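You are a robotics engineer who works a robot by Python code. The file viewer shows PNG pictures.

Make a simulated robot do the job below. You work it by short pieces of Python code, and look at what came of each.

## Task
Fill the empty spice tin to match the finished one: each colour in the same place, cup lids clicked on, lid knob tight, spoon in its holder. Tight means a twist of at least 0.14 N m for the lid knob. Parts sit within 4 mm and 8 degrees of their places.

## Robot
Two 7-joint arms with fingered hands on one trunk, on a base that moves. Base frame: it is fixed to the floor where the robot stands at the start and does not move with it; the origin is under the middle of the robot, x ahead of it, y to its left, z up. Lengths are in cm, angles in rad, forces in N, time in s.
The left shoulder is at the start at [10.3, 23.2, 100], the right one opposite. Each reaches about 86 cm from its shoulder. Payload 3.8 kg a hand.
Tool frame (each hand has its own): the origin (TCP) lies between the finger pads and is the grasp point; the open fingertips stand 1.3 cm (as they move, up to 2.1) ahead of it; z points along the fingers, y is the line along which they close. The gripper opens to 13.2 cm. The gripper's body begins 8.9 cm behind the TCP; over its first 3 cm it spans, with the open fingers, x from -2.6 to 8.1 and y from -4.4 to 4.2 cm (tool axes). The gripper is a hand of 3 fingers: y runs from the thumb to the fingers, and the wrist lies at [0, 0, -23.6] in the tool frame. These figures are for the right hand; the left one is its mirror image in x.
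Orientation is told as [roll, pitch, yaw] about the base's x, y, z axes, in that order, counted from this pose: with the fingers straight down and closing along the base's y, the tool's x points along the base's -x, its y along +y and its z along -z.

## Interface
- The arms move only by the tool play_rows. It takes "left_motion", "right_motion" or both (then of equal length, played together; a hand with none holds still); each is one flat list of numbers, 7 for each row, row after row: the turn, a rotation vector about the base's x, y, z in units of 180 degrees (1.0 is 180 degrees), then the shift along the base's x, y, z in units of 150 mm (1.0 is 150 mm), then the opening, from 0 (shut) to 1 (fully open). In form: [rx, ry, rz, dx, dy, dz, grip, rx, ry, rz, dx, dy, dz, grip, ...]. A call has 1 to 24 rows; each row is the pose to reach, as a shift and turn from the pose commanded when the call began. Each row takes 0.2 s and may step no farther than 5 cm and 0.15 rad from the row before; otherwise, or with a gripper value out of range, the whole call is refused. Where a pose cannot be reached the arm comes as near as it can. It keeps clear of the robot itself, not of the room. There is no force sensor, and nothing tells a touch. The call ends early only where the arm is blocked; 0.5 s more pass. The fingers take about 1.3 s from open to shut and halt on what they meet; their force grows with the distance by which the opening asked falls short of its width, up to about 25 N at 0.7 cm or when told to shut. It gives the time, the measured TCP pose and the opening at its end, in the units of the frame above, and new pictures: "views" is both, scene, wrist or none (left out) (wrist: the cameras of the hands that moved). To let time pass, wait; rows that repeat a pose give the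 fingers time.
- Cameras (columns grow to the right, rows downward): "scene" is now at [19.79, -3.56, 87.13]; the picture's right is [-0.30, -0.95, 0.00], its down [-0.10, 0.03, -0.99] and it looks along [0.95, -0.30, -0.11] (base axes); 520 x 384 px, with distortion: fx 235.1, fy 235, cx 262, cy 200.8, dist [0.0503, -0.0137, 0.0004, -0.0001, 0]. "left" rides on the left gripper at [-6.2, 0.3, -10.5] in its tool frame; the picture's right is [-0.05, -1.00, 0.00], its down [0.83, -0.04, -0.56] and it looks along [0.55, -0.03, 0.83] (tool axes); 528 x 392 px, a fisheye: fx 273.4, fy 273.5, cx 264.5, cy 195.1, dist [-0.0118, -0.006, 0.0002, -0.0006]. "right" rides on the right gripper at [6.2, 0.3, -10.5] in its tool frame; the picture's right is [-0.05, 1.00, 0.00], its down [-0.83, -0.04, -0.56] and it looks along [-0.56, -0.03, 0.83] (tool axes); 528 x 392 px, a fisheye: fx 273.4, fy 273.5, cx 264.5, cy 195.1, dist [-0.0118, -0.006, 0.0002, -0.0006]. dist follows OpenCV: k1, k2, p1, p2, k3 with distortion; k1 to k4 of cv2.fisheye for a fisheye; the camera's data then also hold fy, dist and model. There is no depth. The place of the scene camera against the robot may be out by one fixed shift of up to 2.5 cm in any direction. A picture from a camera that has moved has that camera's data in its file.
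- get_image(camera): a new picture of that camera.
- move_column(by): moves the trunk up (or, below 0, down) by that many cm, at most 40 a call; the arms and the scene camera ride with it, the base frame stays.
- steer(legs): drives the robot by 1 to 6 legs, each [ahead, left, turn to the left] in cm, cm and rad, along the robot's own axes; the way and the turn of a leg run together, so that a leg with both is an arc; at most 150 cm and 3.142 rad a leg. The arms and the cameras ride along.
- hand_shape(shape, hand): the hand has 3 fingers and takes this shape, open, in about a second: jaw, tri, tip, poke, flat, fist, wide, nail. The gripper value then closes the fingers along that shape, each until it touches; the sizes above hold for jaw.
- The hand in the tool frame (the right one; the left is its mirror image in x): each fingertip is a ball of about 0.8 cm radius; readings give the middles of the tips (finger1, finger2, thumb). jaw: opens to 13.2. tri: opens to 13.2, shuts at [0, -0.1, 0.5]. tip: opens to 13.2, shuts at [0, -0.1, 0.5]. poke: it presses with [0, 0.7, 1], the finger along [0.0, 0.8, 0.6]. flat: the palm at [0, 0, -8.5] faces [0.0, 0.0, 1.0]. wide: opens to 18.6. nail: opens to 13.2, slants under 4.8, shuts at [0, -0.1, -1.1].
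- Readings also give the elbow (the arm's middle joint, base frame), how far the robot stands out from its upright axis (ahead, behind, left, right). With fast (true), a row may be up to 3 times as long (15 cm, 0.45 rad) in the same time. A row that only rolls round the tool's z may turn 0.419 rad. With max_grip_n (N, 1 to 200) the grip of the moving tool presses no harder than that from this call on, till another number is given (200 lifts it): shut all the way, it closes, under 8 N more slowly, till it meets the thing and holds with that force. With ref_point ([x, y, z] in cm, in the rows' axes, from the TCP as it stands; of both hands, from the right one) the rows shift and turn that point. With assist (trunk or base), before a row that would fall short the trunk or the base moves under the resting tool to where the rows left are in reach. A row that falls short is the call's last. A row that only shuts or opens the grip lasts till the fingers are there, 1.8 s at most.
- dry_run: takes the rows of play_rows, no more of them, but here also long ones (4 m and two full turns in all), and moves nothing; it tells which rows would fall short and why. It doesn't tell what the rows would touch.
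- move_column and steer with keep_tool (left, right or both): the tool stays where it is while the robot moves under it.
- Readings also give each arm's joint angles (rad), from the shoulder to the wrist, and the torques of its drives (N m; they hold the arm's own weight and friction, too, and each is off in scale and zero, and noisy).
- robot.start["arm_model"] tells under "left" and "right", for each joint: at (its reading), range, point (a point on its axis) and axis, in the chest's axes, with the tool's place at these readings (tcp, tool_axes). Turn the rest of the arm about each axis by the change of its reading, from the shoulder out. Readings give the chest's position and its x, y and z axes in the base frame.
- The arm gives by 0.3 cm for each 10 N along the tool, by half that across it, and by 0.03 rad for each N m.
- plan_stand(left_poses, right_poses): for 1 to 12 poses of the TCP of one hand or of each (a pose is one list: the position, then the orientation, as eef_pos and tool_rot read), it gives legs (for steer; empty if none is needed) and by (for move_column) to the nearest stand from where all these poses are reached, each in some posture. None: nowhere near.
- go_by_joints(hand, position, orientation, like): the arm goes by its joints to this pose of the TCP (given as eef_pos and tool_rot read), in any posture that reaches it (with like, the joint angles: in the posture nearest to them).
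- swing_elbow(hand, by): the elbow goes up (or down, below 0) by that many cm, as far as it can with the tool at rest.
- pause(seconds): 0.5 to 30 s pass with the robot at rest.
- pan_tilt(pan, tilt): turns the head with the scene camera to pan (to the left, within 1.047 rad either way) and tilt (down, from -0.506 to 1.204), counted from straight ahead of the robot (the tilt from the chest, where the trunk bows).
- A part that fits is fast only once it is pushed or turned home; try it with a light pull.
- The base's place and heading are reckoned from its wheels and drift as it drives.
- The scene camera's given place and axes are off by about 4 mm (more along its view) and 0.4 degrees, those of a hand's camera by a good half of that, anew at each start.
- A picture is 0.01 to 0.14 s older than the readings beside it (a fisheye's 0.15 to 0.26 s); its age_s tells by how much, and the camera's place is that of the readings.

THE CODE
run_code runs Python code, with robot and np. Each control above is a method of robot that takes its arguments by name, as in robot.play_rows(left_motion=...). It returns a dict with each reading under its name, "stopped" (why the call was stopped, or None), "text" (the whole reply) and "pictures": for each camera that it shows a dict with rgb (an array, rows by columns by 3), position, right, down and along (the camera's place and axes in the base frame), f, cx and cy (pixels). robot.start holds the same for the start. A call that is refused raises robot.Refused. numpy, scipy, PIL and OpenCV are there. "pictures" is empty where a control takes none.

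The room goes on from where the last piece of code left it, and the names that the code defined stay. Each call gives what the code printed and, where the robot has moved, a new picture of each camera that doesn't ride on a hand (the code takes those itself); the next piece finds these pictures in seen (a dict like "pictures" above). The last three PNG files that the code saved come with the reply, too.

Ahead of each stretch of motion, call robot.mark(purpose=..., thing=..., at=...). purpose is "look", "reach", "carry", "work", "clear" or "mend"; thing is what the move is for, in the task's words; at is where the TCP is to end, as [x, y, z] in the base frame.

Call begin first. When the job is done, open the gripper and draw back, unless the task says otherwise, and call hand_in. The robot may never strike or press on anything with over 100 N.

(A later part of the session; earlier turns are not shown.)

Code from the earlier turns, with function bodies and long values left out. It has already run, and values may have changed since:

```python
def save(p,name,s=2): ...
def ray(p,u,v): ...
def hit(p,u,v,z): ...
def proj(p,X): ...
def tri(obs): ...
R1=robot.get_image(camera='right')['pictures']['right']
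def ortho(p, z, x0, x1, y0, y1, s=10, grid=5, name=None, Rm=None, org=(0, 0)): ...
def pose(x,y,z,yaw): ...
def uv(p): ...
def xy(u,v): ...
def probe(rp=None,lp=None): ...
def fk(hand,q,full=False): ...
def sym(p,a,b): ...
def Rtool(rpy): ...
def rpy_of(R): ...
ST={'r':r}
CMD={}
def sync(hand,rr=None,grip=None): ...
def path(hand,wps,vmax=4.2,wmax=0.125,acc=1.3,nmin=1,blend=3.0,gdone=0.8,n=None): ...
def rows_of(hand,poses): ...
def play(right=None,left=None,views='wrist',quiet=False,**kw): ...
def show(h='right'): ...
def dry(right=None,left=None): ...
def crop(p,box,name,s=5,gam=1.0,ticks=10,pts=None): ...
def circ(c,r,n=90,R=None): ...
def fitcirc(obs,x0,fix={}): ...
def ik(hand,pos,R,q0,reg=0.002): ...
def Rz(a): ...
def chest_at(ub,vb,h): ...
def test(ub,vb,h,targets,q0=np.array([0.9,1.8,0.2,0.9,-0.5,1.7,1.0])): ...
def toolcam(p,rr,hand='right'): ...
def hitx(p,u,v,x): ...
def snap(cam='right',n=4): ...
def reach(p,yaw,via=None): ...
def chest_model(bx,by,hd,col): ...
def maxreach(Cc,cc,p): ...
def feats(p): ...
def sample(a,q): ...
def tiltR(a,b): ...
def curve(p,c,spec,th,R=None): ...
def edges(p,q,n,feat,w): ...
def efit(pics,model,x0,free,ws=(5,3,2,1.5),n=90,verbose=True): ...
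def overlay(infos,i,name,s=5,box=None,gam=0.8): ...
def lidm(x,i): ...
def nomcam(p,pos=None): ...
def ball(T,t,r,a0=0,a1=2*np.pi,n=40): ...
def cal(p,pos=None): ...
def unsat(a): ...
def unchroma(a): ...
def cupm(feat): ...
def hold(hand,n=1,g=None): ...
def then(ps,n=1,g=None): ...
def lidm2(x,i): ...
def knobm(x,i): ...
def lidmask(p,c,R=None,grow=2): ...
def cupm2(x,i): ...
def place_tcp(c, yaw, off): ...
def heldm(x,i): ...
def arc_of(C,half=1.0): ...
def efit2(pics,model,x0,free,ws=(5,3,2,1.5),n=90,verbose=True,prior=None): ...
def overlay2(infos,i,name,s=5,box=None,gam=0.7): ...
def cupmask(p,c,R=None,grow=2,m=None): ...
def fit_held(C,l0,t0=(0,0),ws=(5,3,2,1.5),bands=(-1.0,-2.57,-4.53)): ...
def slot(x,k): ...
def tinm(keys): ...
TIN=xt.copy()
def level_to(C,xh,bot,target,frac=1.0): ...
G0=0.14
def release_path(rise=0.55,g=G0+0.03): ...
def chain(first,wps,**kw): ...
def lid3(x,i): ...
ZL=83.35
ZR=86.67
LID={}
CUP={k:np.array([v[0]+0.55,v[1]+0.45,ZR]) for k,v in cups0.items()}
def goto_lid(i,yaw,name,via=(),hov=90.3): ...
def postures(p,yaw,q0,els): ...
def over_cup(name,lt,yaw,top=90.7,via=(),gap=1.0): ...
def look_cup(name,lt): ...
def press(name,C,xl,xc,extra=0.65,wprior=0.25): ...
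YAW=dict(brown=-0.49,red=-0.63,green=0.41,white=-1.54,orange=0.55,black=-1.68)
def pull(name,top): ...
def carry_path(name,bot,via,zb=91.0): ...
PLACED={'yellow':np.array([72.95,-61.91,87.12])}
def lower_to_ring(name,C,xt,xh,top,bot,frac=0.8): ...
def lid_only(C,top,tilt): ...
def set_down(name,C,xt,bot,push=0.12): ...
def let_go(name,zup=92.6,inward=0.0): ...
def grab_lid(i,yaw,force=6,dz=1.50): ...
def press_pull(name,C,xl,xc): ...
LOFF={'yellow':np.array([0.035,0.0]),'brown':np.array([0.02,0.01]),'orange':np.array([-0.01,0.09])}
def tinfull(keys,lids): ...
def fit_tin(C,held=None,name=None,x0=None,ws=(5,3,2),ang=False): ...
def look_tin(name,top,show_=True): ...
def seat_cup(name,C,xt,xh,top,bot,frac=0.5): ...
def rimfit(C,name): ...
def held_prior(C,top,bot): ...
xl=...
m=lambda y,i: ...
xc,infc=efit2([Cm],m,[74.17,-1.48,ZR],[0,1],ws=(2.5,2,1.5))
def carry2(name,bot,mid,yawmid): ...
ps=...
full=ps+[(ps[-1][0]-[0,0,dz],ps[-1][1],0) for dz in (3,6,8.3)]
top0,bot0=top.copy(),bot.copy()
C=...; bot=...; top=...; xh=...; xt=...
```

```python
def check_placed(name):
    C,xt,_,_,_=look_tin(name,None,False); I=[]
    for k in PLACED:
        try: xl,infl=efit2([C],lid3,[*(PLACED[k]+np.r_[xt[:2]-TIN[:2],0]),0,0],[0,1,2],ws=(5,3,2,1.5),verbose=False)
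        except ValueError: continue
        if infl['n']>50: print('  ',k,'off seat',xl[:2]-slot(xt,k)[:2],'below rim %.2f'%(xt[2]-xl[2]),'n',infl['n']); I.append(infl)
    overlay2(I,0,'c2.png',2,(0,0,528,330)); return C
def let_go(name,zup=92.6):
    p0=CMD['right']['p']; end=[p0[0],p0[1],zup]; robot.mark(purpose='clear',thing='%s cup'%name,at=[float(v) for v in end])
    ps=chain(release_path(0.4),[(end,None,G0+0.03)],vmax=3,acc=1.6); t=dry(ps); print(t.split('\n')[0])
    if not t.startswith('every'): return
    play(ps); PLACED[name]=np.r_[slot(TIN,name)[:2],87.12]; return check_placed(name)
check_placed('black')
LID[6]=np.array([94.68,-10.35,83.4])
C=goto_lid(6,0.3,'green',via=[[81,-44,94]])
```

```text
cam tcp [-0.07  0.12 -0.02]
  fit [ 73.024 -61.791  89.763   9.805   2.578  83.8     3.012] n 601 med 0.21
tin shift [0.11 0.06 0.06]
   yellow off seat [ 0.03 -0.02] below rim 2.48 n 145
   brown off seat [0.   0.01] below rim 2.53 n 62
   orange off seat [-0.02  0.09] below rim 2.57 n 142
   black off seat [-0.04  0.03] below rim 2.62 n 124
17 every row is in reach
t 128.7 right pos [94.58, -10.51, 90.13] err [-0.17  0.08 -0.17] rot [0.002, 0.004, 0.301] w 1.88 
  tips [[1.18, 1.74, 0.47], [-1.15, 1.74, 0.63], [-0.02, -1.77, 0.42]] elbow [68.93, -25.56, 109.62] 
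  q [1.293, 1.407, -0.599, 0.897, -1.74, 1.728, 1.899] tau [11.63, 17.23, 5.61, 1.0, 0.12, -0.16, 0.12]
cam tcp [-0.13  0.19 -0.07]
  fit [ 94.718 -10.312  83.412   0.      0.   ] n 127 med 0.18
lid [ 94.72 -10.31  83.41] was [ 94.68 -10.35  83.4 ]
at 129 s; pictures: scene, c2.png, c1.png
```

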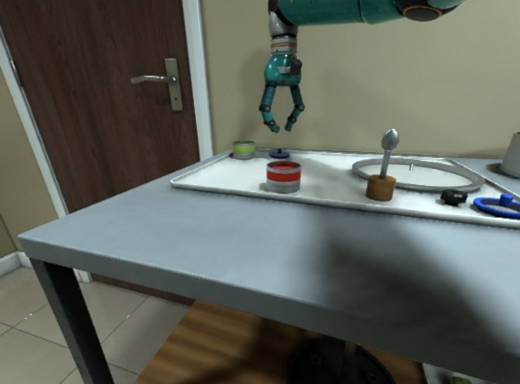

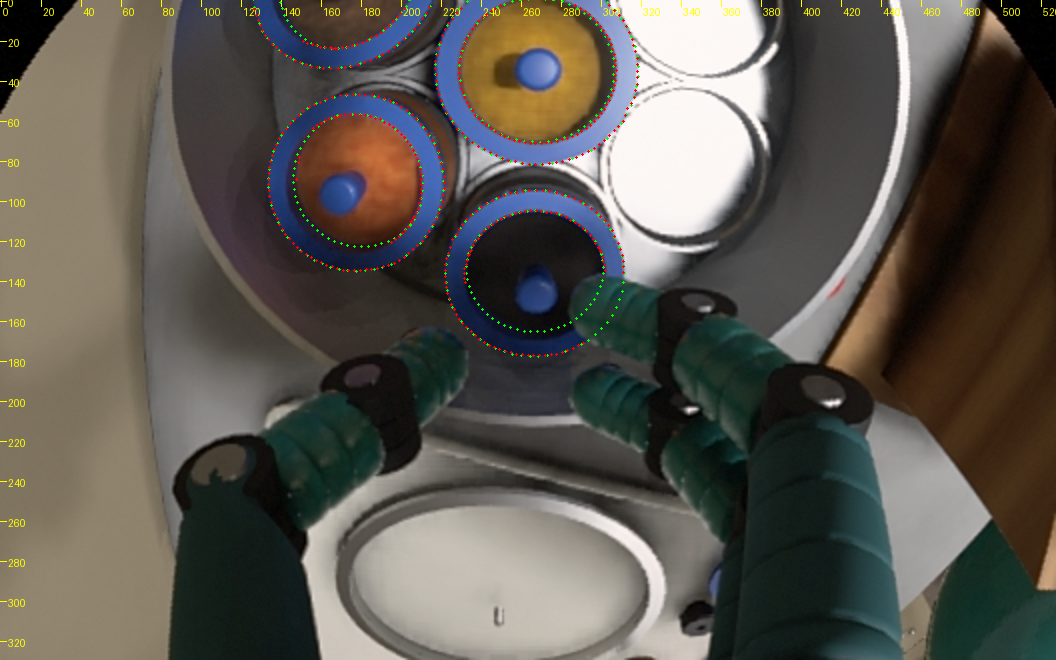

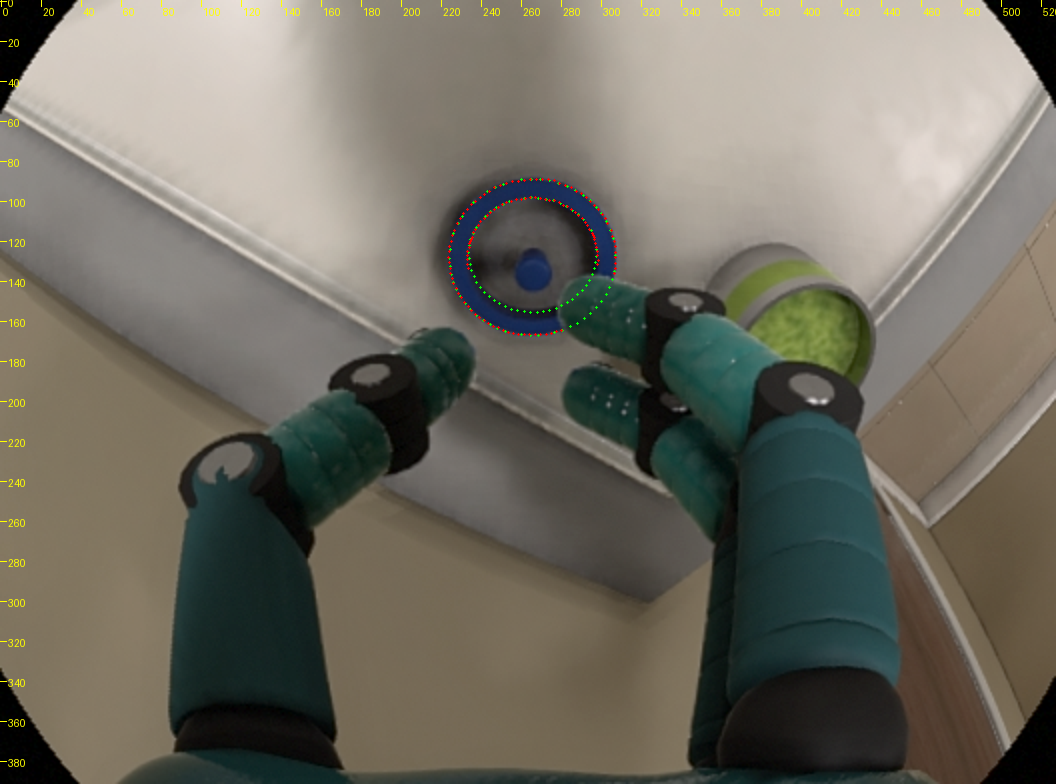

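```python
LOFF['black']=np.array([-0.04,0.03])
xg,infg=efit([C],cupm(unsat),[*CUP['green'][:2],ZR+0.08,2.55],[0,1],ws=(4,2,1.5)); CUP['green']=np.r_[xg[:2],ZR]
lt,ok=grab_lid(6,0.3)
if ok: C,xl,xc=over_cup('green',lt,0.3)
```

```text
fit [94.31 -1.25 86.75  2.55] n 46 med 0.23
t 131.4 right pos [94.71, -10.61, 84.92] err [-0.08 -0.06  0.02] rot [0.002, 0.002, 0.301] w 0.14 
  tips [[1.18, 0.79, 0.52], [-1.18, 0.5, 0.5], [-0.05, -0.98, 0.32]] elbow [69.05, -25.66, 107.44] 
  q [1.203, 1.367, -0.606, 0.888, -1.73, 1.621, 1.894] tau [11.87, 17.42, 5.45, 0.79, 0.01, -0.08, 0.06]
cam tcp [-0.01  0.13 -0.2 ]
  fit [ 94.705 -10.458  83.6     0.      0.   ] n 70 med 0.16
lid in tool [0.05 0.11 1.3 ]
ok True
9 every row is in reach
t 133.6 right pos [94.36, -1.17, 89.59] err [-0.04  0.18 -0.08] rot [0.002, 0.002, 0.301] w 0.04 
  tips [[1.18, 0.79, 0.52], [-1.17, 0.38, 0.52], [-0.03, -0.92, 0.43]] elbow [69.58, -17.25, 109.39] 
  q [1.517, 1.19, -0.698, 0.712, -1.866, 1.733, 1.939] tau [15.87, 12.44, 4.07, 1.28, -0.02, -0.17, 0.03]
cam tcp [-0.13  0.13 -0.08]
  fit [94.252 -1.095 88.349 -0.007  0.011] n 69 med 0.22
lid in tool [0.06 0.28 1.32] tilt [-0.37  0.64] level fit [94.24 -1.09 88.4 ]
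  fit [94.223 -1.113 86.67 ] n 68 med 0.33
cup [94.22 -1.11 86.67] was [94.31 -1.25 86.67] cup-lid [-0.03 -0.02] gap 1.679242068841873
at 134 s; pictures: scene, c3.png, c1.png, c2.png
```

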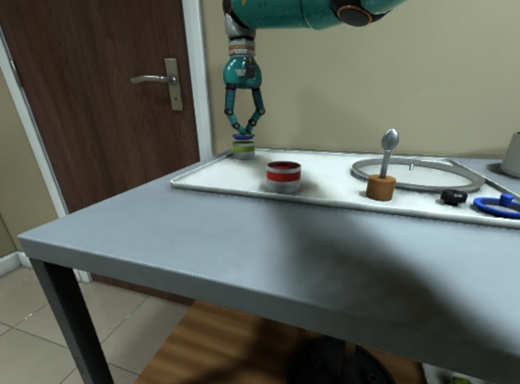

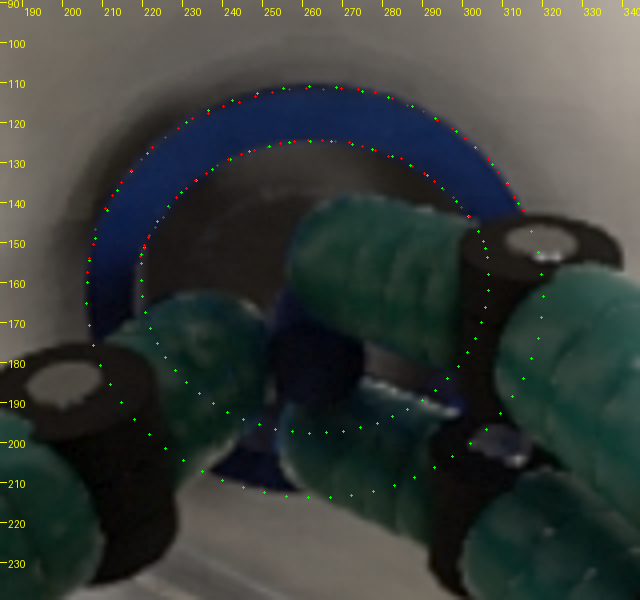

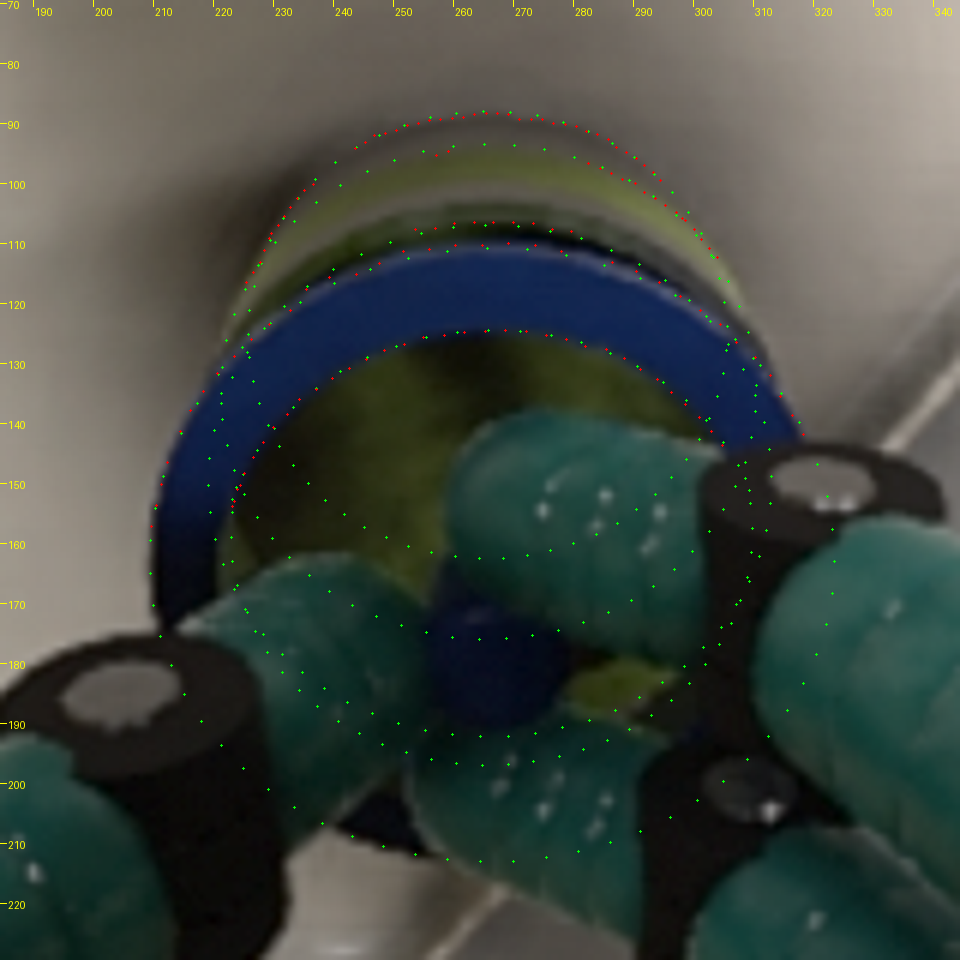

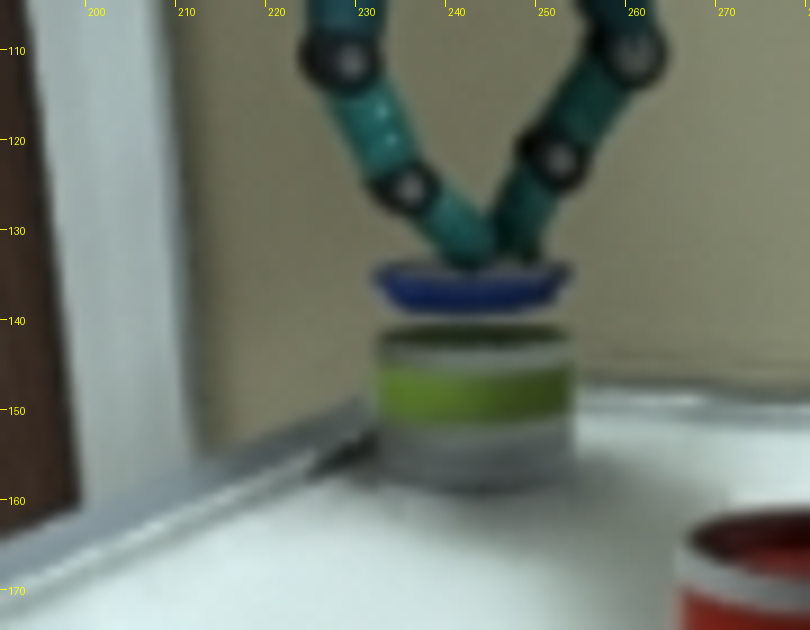

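```python
top,bot=press_pull('green',C,xl,xc)
if bot is not None:
    top0,bot0=top.copy(),bot.copy()
    ps=carry2('green',bot,[[82,-45,96.8]],[0.35])
    s=slot(TIN,'green'); h=place_tcp([s[0],s[1],91.0],YAW['green'],bot)
    full=path('right',[([90,-10,96],None,0),([82,-45,96.8],None,0),([74,-62,96.6],None,0),(h,[0,0,YAW['green']],0),(h-[0,0,8.3],None,0)],vmax=6,acc=6); print(len(full),dry(full))
```

```text
t 135.1 right pos [94.3, -1.19, 87.97] err [-0.09  0.21  0.35] rot [0.004, -0.003, 0.301] w 0.09 
  tips [[1.18, 0.79, 0.52], [-1.2, 0.43, 0.44], [0.05, -0.89, 0.27]] elbow [69.32, -17.26, 108.5] 
  q [1.482, 1.185, -0.695, 0.721, -1.859, 1.7, 1.943] tau [10.81, 8.83, 1.34, 0.57, -0.03, 0.15, -0.03]
cam tcp [-0.13  0.1   0.51] dtau [-5.06 -3.61 -2.73 -0.71 -0.01  0.32 -0.06]
  fit [94.169 -1.105 86.594 -0.007 -0.007] n 141 med 0.25
held: top in tool [0.13 0.34 1.03] bottom in tool [0.12 0.29 5.28] tilt deg [-0.4 -0.4]
give 0.35 lid top 86.94
t 136.4 right pos [94.43, -1.43, 90.15] err [ 0.04 -0.03 -0.07] rot [0.003, 0.0, 0.3] w 0.05 
  tips [[1.19, 0.92, 0.46], [-1.2, 0.43, 0.44], [-0.03, -0.89, 0.4]] elbow [69.43, -17.36, 109.74] 
  q [1.527, 1.197, -0.702, 0.714, -1.864, 1.742, 1.937] tau [16.26, 12.11, 4.08, 1.2, -0.06, -0.01, 0.02]
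  fit [94.196 -1.104 89.091 -0.015 -0.018] n 133 med 0.32
held: top in tool [0.1  0.33 1.13] bottom in tool [0.03 0.24 5.38] tilt deg [-0.88 -1.03]
22 every row is in reach
14 every row is in reach
right fingertips at the last pose, as now bent (base frame): [[65.8, -64.7, 87.5], [68.2, -64.2, 87.6], [67.7, -65.9, 87.6]]
at 136 s; pictures: scene, c3.png, c1.png, c2.png
```

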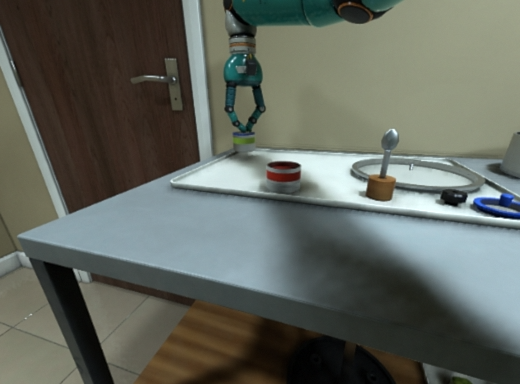

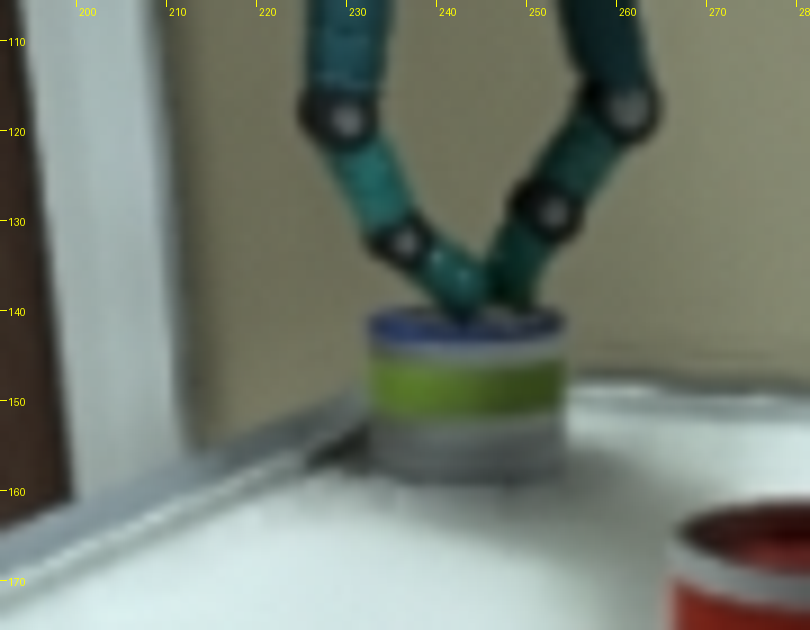

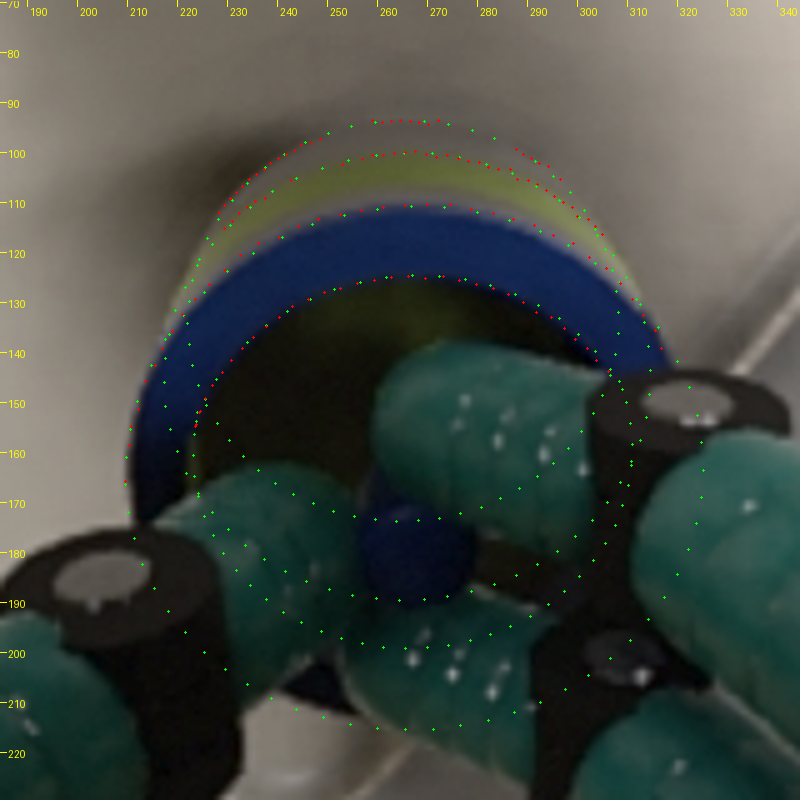

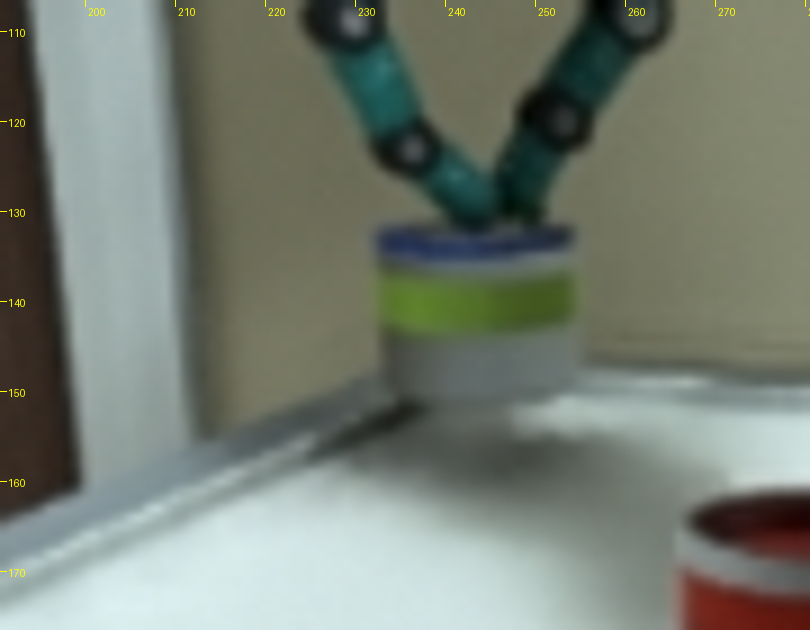

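```python
top0=np.array([0.02,0.33,1.28]); bot0=np.array([-0.03,0.24,5.53])
ps=carry2('green',bot0,[[82,-45,96.8]],[0.35])
full=ps[:-3]+[ps[-1]]+[(ps[-1][0]-[0,0,dz],ps[-1][1],0) for dz in (4,8.3)]; t=dry(full); print(len(full),t.split('\n')[0])
if t.startswith('every'):
    play(ps); C,xt,xh,top,bot=look_tin('green',top0)
    xh,top,bot=held_prior(C,top0,bot0); print('seat - bottom',slot(xt,'green')-(C['tcp']+C['Rt']@bot),np.degrees(xh[3:]))
```

```text
22 every row is in reach
22 every row is in reach
t 141.2 right pos [67.15, -65.06, 96.5] err [-0.16  0.   -0.03] rot [-0.002, 0.005, 0.412] w 0.03 
  tips [[1.17, 0.82, 0.48], [-1.2, 0.43, 0.44], [-0.03, -0.89, 0.4]] elbow [47.25, -44.99, 128.75] 
  q [1.218, 2.566, -2.176, 1.18, -0.417, 1.183, 0.421] tau [-7.47, 12.56, 1.82, -3.96, 0.01, -0.18, 0.12]
cam tcp [-0.12  0.05  0.08]
  fit [ 67.106 -64.806  95.389  -0.031  -0.027] n 153 med 0.22
held: top in tool [0.08 0.32 1.14] bottom in tool [0.   0.15 5.39] tilt deg [-1.8  -1.57]
  fit [ 72.953 -61.944  89.734   9.805   2.578  83.8     3.012] n 272 med 0.23
tin shift [ 0.04 -0.09  0.03]
seat - cup bottom [ 0.07  0.02 -7.34]
lid in tool now [0.03 0.3  1.28] was [0.02 0.33 1.28]
seat - bottom [ 0.07 -0.05 -7.2 ] [-1.02 -0.82]
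at 141 s; pictures: scene, c1.png
```

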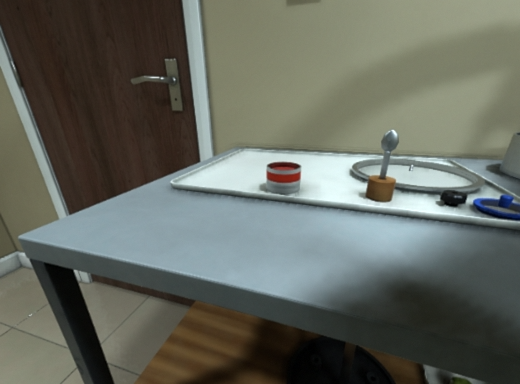

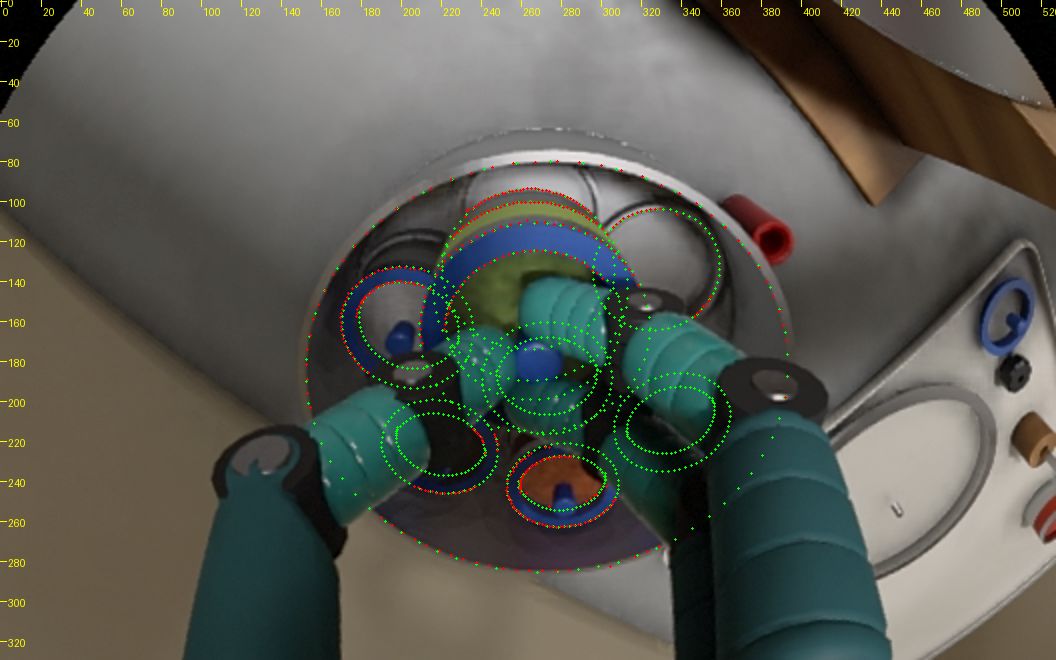

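```python
CG=C; TG=xt.copy()
if seat_cup('green',C,xt,xh,top,bot,0.5): CG2=let_go('green')
```

```text
every row is in reach
t 142.8 right pos [67.38, -65.18, 89.8] err [-0.04 -0.02 -0.18] rot [0.011, 0.009, 0.412] w 0.03 
  tips [[1.17, 0.82, 0.48], [-1.2, 0.43, 0.44], [-0.03, -0.89, 0.4]] elbow [50.28, -45.04, 126.41] 
  q [1.241, 2.435, -2.375, 1.197, -0.232, 1.033, 0.321] tau [-6.42, 12.98, 0.13, -4.35, 0.0, 0.0, 0.04]
cam tcp [-0.09  0.01 -0.11]
lid in tool [0.01 0.31 1.28] was [0.03 0.3  1.28]
  fit [ 72.935 -61.972  89.648   9.805   2.578  83.8     3.012] n 422 med 0.27
correction [-0.03 -0.05] bottom z 84.45
every row is in reach
t 144.0 right pos [67.37, -65.14, 88.32] err [-0.03  0.07  0.09] rot [0.009, 0.007, 0.412] w 0.03 
  tips [[1.17, 0.82, 0.48], [-1.2, 0.43, 0.44], [-0.05, -0.9, 0.29]] elbow [50.53, -45.18, 125.82] 
  q [1.279, 2.414, -2.423, 1.196, -0.222, 1.0, 0.314] tau [-5.54, 10.31, -1.04, -3.35, -0.12, 0.11, 0.13]
every row is in reach
t 146.0 right pos [67.25, -65.18, 92.55] err [-0.15  0.03 -0.05] rot [-0.001, 0.005, 0.41] w 2.27 
  tips [[1.14, 1.81, 0.47], [-1.2, 1.9, 0.47], [0.02, -1.98, 0.43]] elbow [49.56, -44.3, 127.9] 
  q [1.164, 2.473, -2.297, 1.21, -0.236, 1.066, 0.325] tau [-5.88, 13.83, -0.07, -4.39, 0.03, -0.01, -0.02]
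cam tcp [-0.09  0.11 -0.14]
  fit [ 72.922 -61.984  89.828   9.805   2.578  83.8     3.012] n 630 med 0.29
tin shift [ 0.01 -0.13  0.13]
   yellow off seat [0.11 0.03] below rim 2.66 n 97
   brown off seat [0.29 0.08] below rim 2.83 n 103
   orange off seat [0.13 0.16] below rim 2.70 n 150
   white off seat [ 0.07 -0.07] below rim 2.69 n 59
   green off seat [0.04 0.12] below rim 2.65 n 123
at 146 s; pictures: scene, c3.png, c2.png
```

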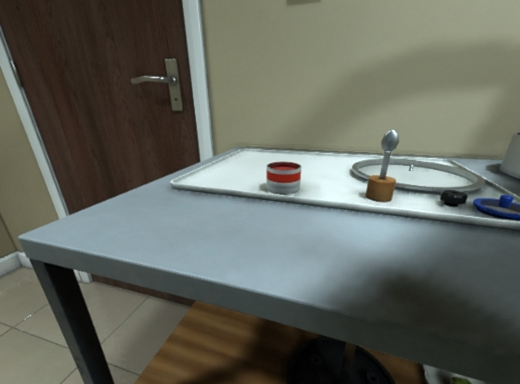

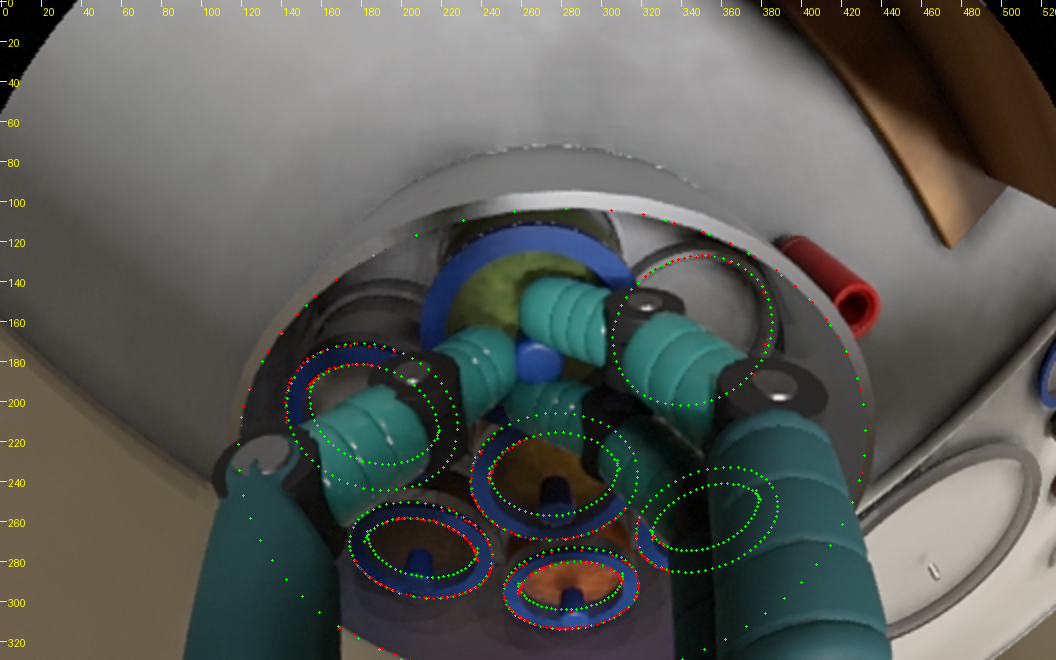

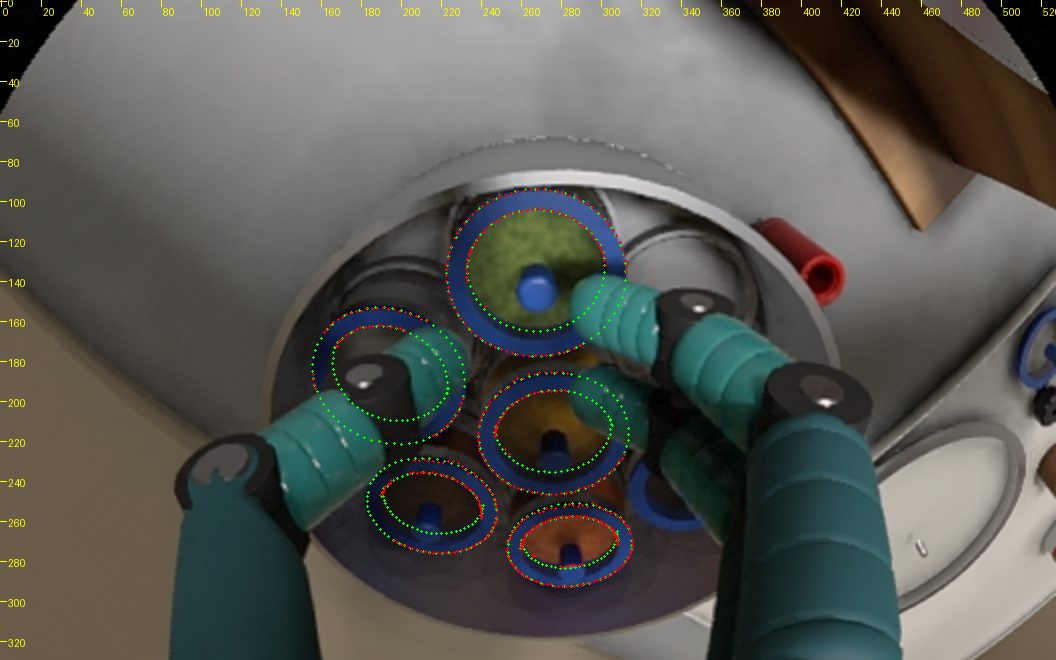

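```python
LOFF['green']=np.array([0.0,0.08])
# holder, from the three pictures at the green seat
def red(a): return -(a[...,0]-0.5*(a[...,1]+a[...,2]))
def holdm(x,i): return [(x[:3],None,(x[3],[0,-4.8],'out',red)),(x[:3],None,(x[4],[0],'out','lum+'))]
h0=np.r_[TIN[:2]+10.9*np.array([np.cos(TIN[4]),np.sin(TIN[4])]),87.6]
xH,infH=efit2([CG,ST['low'][0],CG2],holdm,[*h0,0.95,0.6],[0,1,2,3,4],ws=(4,3,2,1.5),n=40)
print('holder r, angle',np.linalg.norm(xH[:2]-TG[:2]),np.degrees(np.arctan2(*(xH[:2]-TG[:2])[::-1]))); overlay2([infH],1,'c1.png',12)
robot.mark(purpose='reach',thing='cup lid for the red cup',at=[59.7,-34.6,84.9])
ps=path('right',[([72,-55,96],[0,0,0.2],G0)],vmax=3.5); t=dry(ps); print(t.split('\n')[0])
if t.startswith('every'):
    play(ps,views='none')
    rr=robot.steer(legs=[[-2.05,-0.57,-0.581]],keep_tool='right'); ST['r']=rr; print(rr['text']); sync('right'); sync('left')
    Cn=cal(snap(n=3)); Sn=snap('scene',3); save(Cn,'right.png'); save(Sn,'scene.png')
```

```text
fit [ 63.509 -55.741  87.188   0.862   0.719] n 188 med 0.46
holder r, angle 11.29928482020529 146.70276984142814
every row is in reach
t 147.6 right pos [72.0, -55.0, 95.98] err [ 0.    0.   -0.02] rot [0.002, 0.006, 0.203] w 1.93 
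  tips [[1.2, 1.67, 0.65], [-1.2, 1.68, 0.52], [-0.03, -1.87, 0.46]] elbow [50.87, -38.8, 132.85] 
  q [0.754, 2.536, -1.843, 1.471, -0.188, 1.014, 0.735] tau [-2.39, 17.53, -0.45, -4.35, 0.09, -0.01, -0.02]
time_s: 152.7
left_eef_pos: [53.42, 5.62, 118.62]
left_tool_rot: [0.0, 0.0, 0.268]
left_gripper_width: 13.2
left_shape: jaw
left_fingertips: [[-1.17, 7.41, 0.52], [1.21, 7.48, 0.48], [0.03, -7.49, 0.43]]
left_joint angles: [2.396, 0.852, -1.087, 1.471, -1.082, 2.011, -0.244]
left_joint torques: [13.34, 3.55, 4.79, -2.33, 0.0, 0.0, 0.06]
left_elbow: [38.35, 27.34, 128.53]
right_eef_pos: [72.2, -54.7, 95.97]
right_tool_rot: [-0.001, 0.003, 0.206]
right_gripper_width: 1.93
right_shape: tri
right_fingertips: [[1.2, 1.67, 0.65], [-1.2, 1.68, 0.52], [-0.03, -1.87, 0.46]]
right_joint angles: [-0.209, 2.421, -0.089, 1.257, -0.534, 1.18, 1.274]
right_joint torques: [9.77, 11.77, 2.38, -3.63, -0.07, -0.14, 0.0]
right_elbow: [44.12, -50.64, 128.61]
trunk travel left (down, up): [-40.4, 7.7]
robot x, y, heading: [13.34, -11.56, 0.267]
stands out: [52.3, 28.0, 37.9, 63.8]
chest position: [16.11, -10.56, 110.5]
chest axes: [[0.8857, 0.2447, -0.3946], [-0.2663, 0.9639, 0.0], [0.3803, 0.1051, 0.9189]]
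head pan, tilt: [-0.901, 0.4]
at 153 s; pictures: scene, c1.png, right.png, scene.png
```

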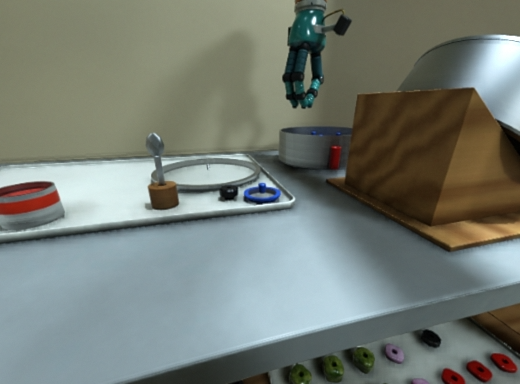

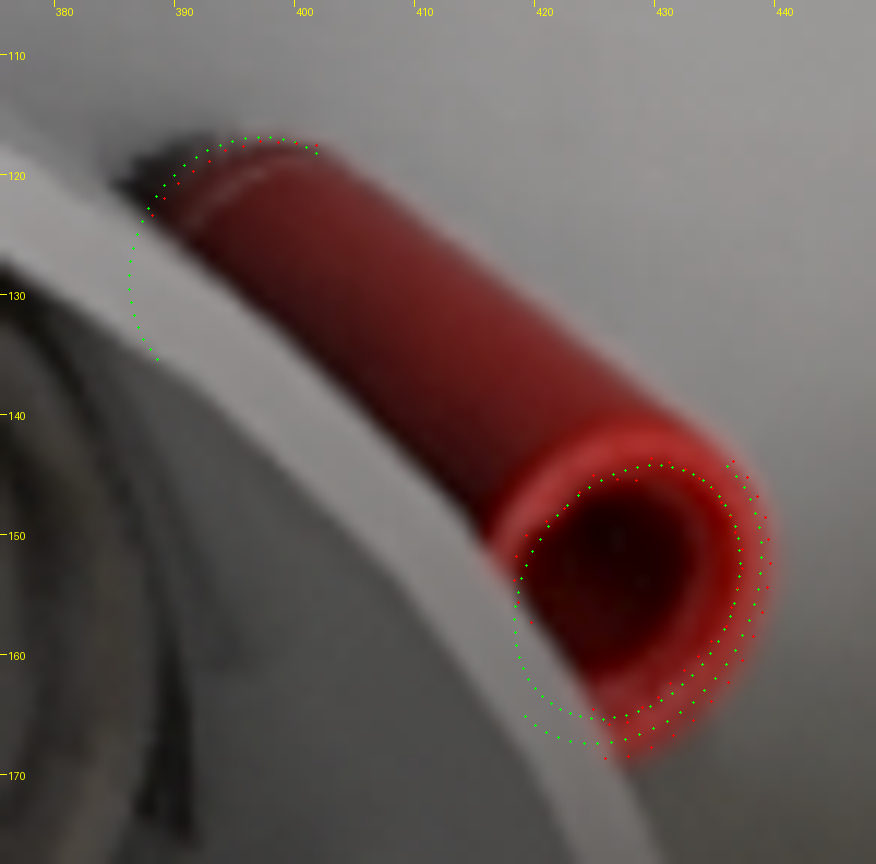

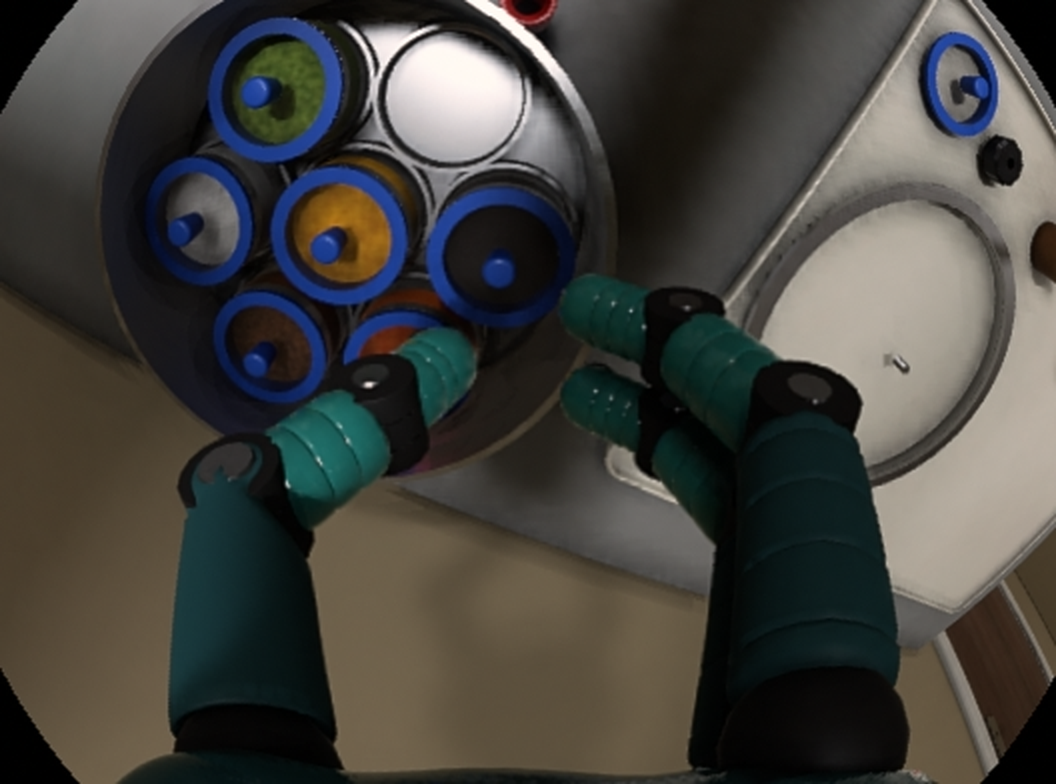

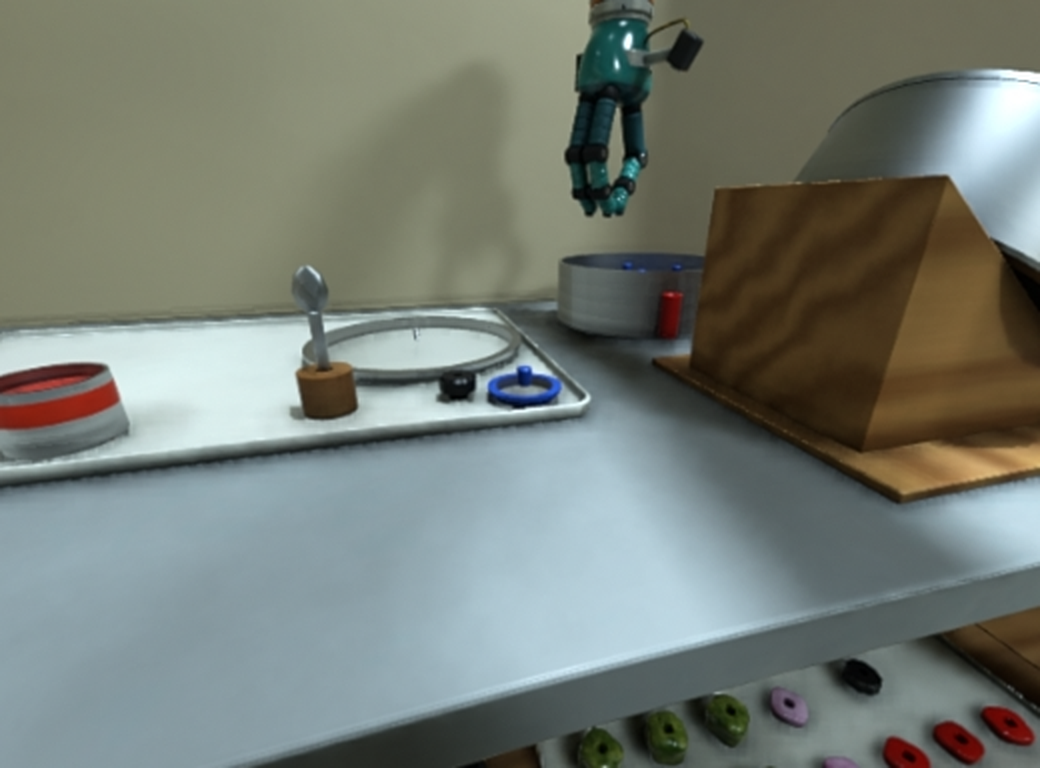

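```python
print(Cn['tcp_cam']-Cn['tcp'])
old=np.array([72.95,-61.91])
xt,inft=fit_tin(Cn,None,None,ws=(10,6,3),ang=True); print(np.degrees(xt[4]-TIN[4]),xt[:2]-old)
x0,inf0=efit2([Cn],lid3,[*(LID[0][:2]+xt[:2]-old),ZL,0,0],[0,1],ws=(10,6,3,2,1.5)); print(LID[0])
overlay2([inft,inf0],0,'c1.png',2,(0,0,528,330))
dth=xt[4]-TIN[4]
def newframe(p): p=np.array(p,float); q=Rz(dth)[:2,:2]@(p[:2]-old)+xt[:2]; return np.r_[q,p[2:]]
print('red',newframe(CUP['red']),'lid0',newframe(LID[0]))
```

```text
[-0.02  0.09 -0.07]
  fit [ 72.844 -61.912  89.688   9.805   2.58   83.8     3.012] n 903 med 0.23
0.07758324023849594 [-0.11 -0.  ]
  fit [ 59.464 -34.358  83.35    0.      0.   ] n 150 med 0.19
[ 59.75 -34.4   83.35]
red [70.15 -8.03 86.67] lid0 [ 59.6  -34.42  83.35]
at 153 s; pictures: c1.png
```

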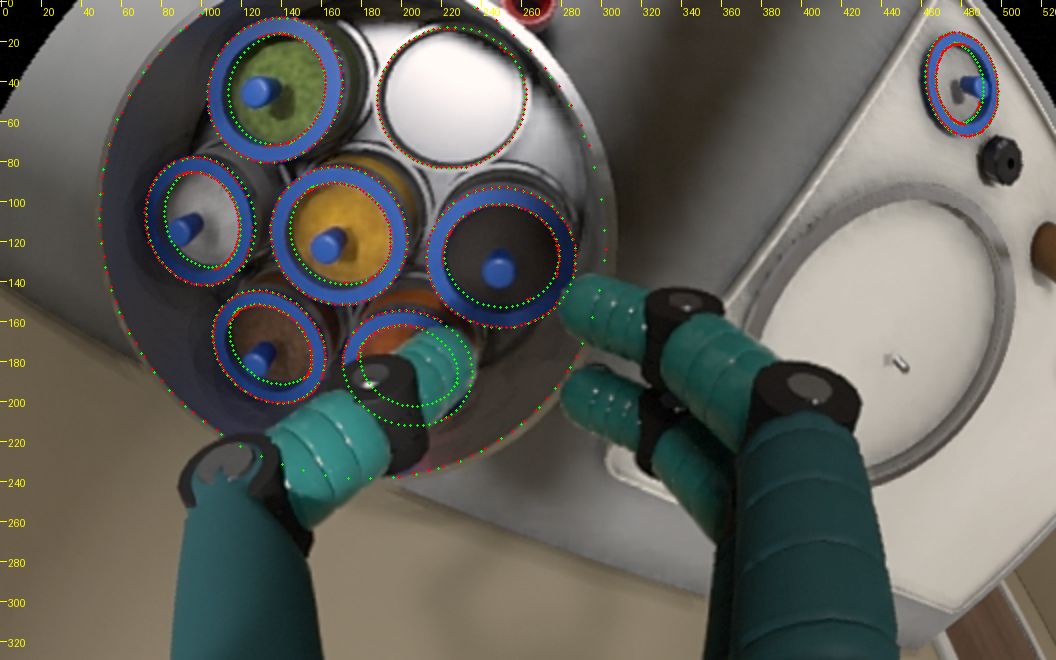

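```python
CUP['red']=newframe(CUP['red']); LID[0]=np.array([59.5,-34.37,ZL])
for k in PLACED: PLACED[k]=newframe(PLACED[k])
TIN[:2]=xt[:2]; TIN[4]=xt[4]
C=goto_lid(0,0.2,'red',via=[[67,-42,94.5]])
if C is not None: CL0=C; crop(C,(250,60,400,200),'c2.png',7,0.5)
```

```text
9 every row is in reach
t 154.9 right pos [59.56, -34.71, 90.45] err [ 0.01 -0.09  0.15] rot [-0.003, 0.003, 0.205] w 1.93 
  tips [[1.2, 1.67, 0.65], [-1.2, 1.68, 0.52], [-0.03, -1.87, 0.46]] elbow [41.65, -52.15, 130.03] 
  q [0.023, 2.356, 0.138, 2.122, -1.04, 0.956, 2.232] tau [7.55, 9.35, 4.67, -2.16, 0.05, -0.12, 0.02]
cam tcp [-0.01  0.03  0.07]
  fit [ 59.456 -34.204  83.254   0.      0.   ] n 131 med 0.12
lid [ 59.46 -34.2   83.25] was [ 59.5  -34.37  83.35]
at 155 s; pictures: scene, c1.png, c2.png
```

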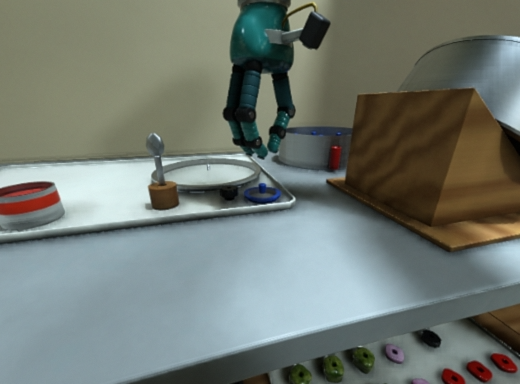

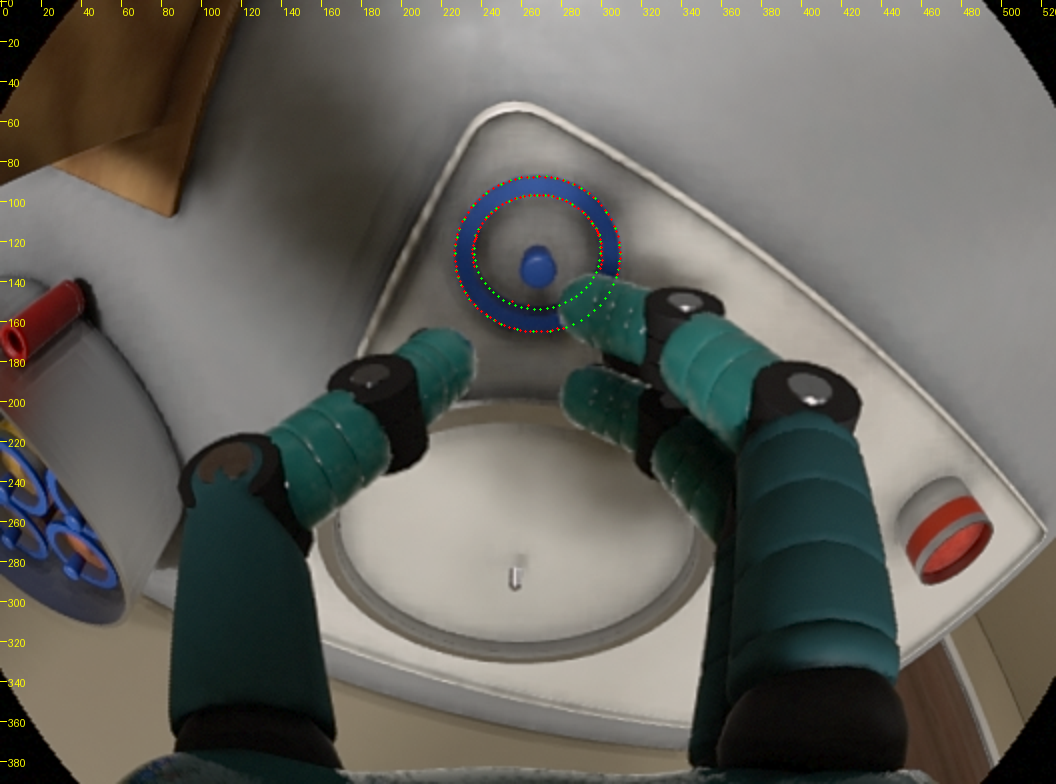

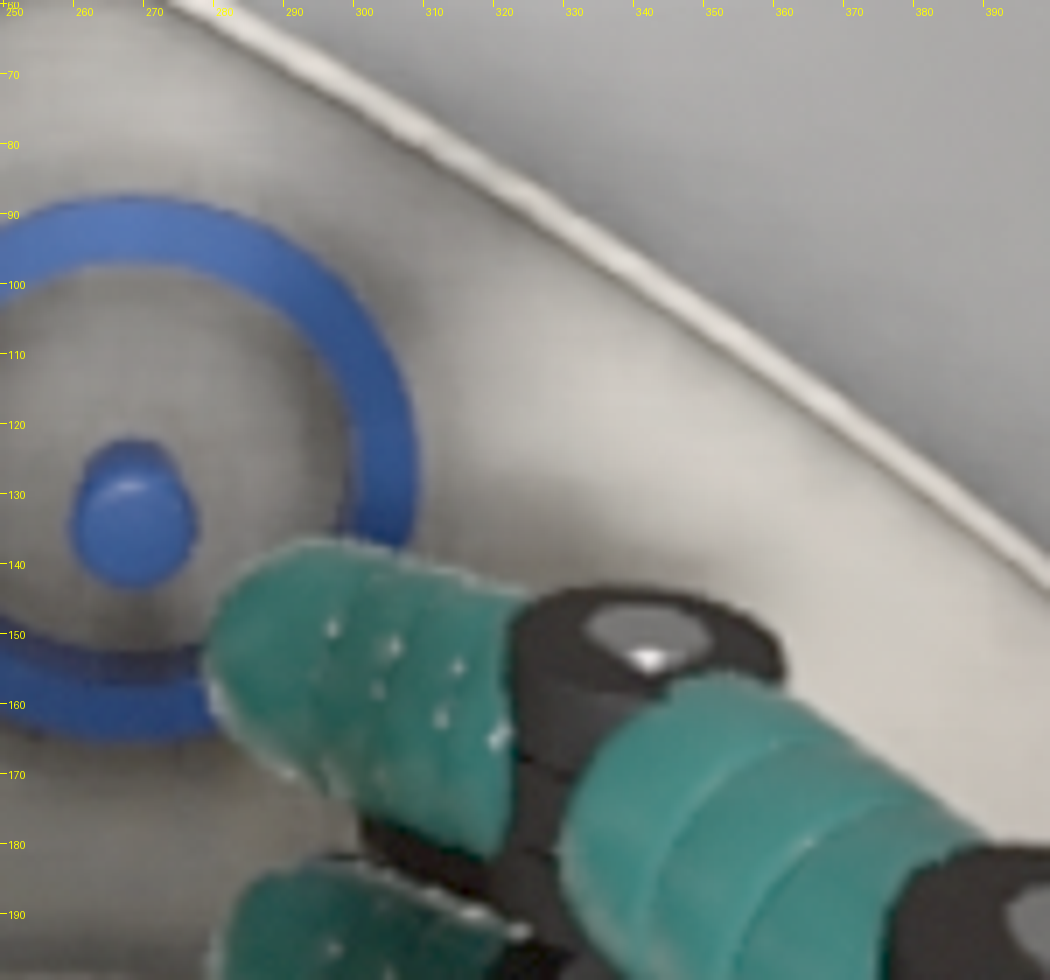

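```python
crop(Cn,(478,55,525,105),'c1.png',14,0.5,5)
print('knob',hit(Cn,504.5,81.5,84.25),tri([(Cn,504.5,81.5),(cal(R1,[31.49,-30.73,133.33]),272,185.7)]))
x,inf=efit([CL0],cupm(unsat),[*CUP['red'][:2],ZR-0.08,2.55],[0,1],ws=(4,2,1.5)); print(CUP['red'])
```

```text
knob [ 62.22 -30.23  84.25] (array([ 62.22, -30.38,  84.34]), [array([-0.1, -0.3]), array([0.1, 0.1])])
  fit [69.9  -8.17 86.59  2.55] n 90 med 0.40
[70.15 -8.03 86.67]
at 155 s; pictures: c1.png
```

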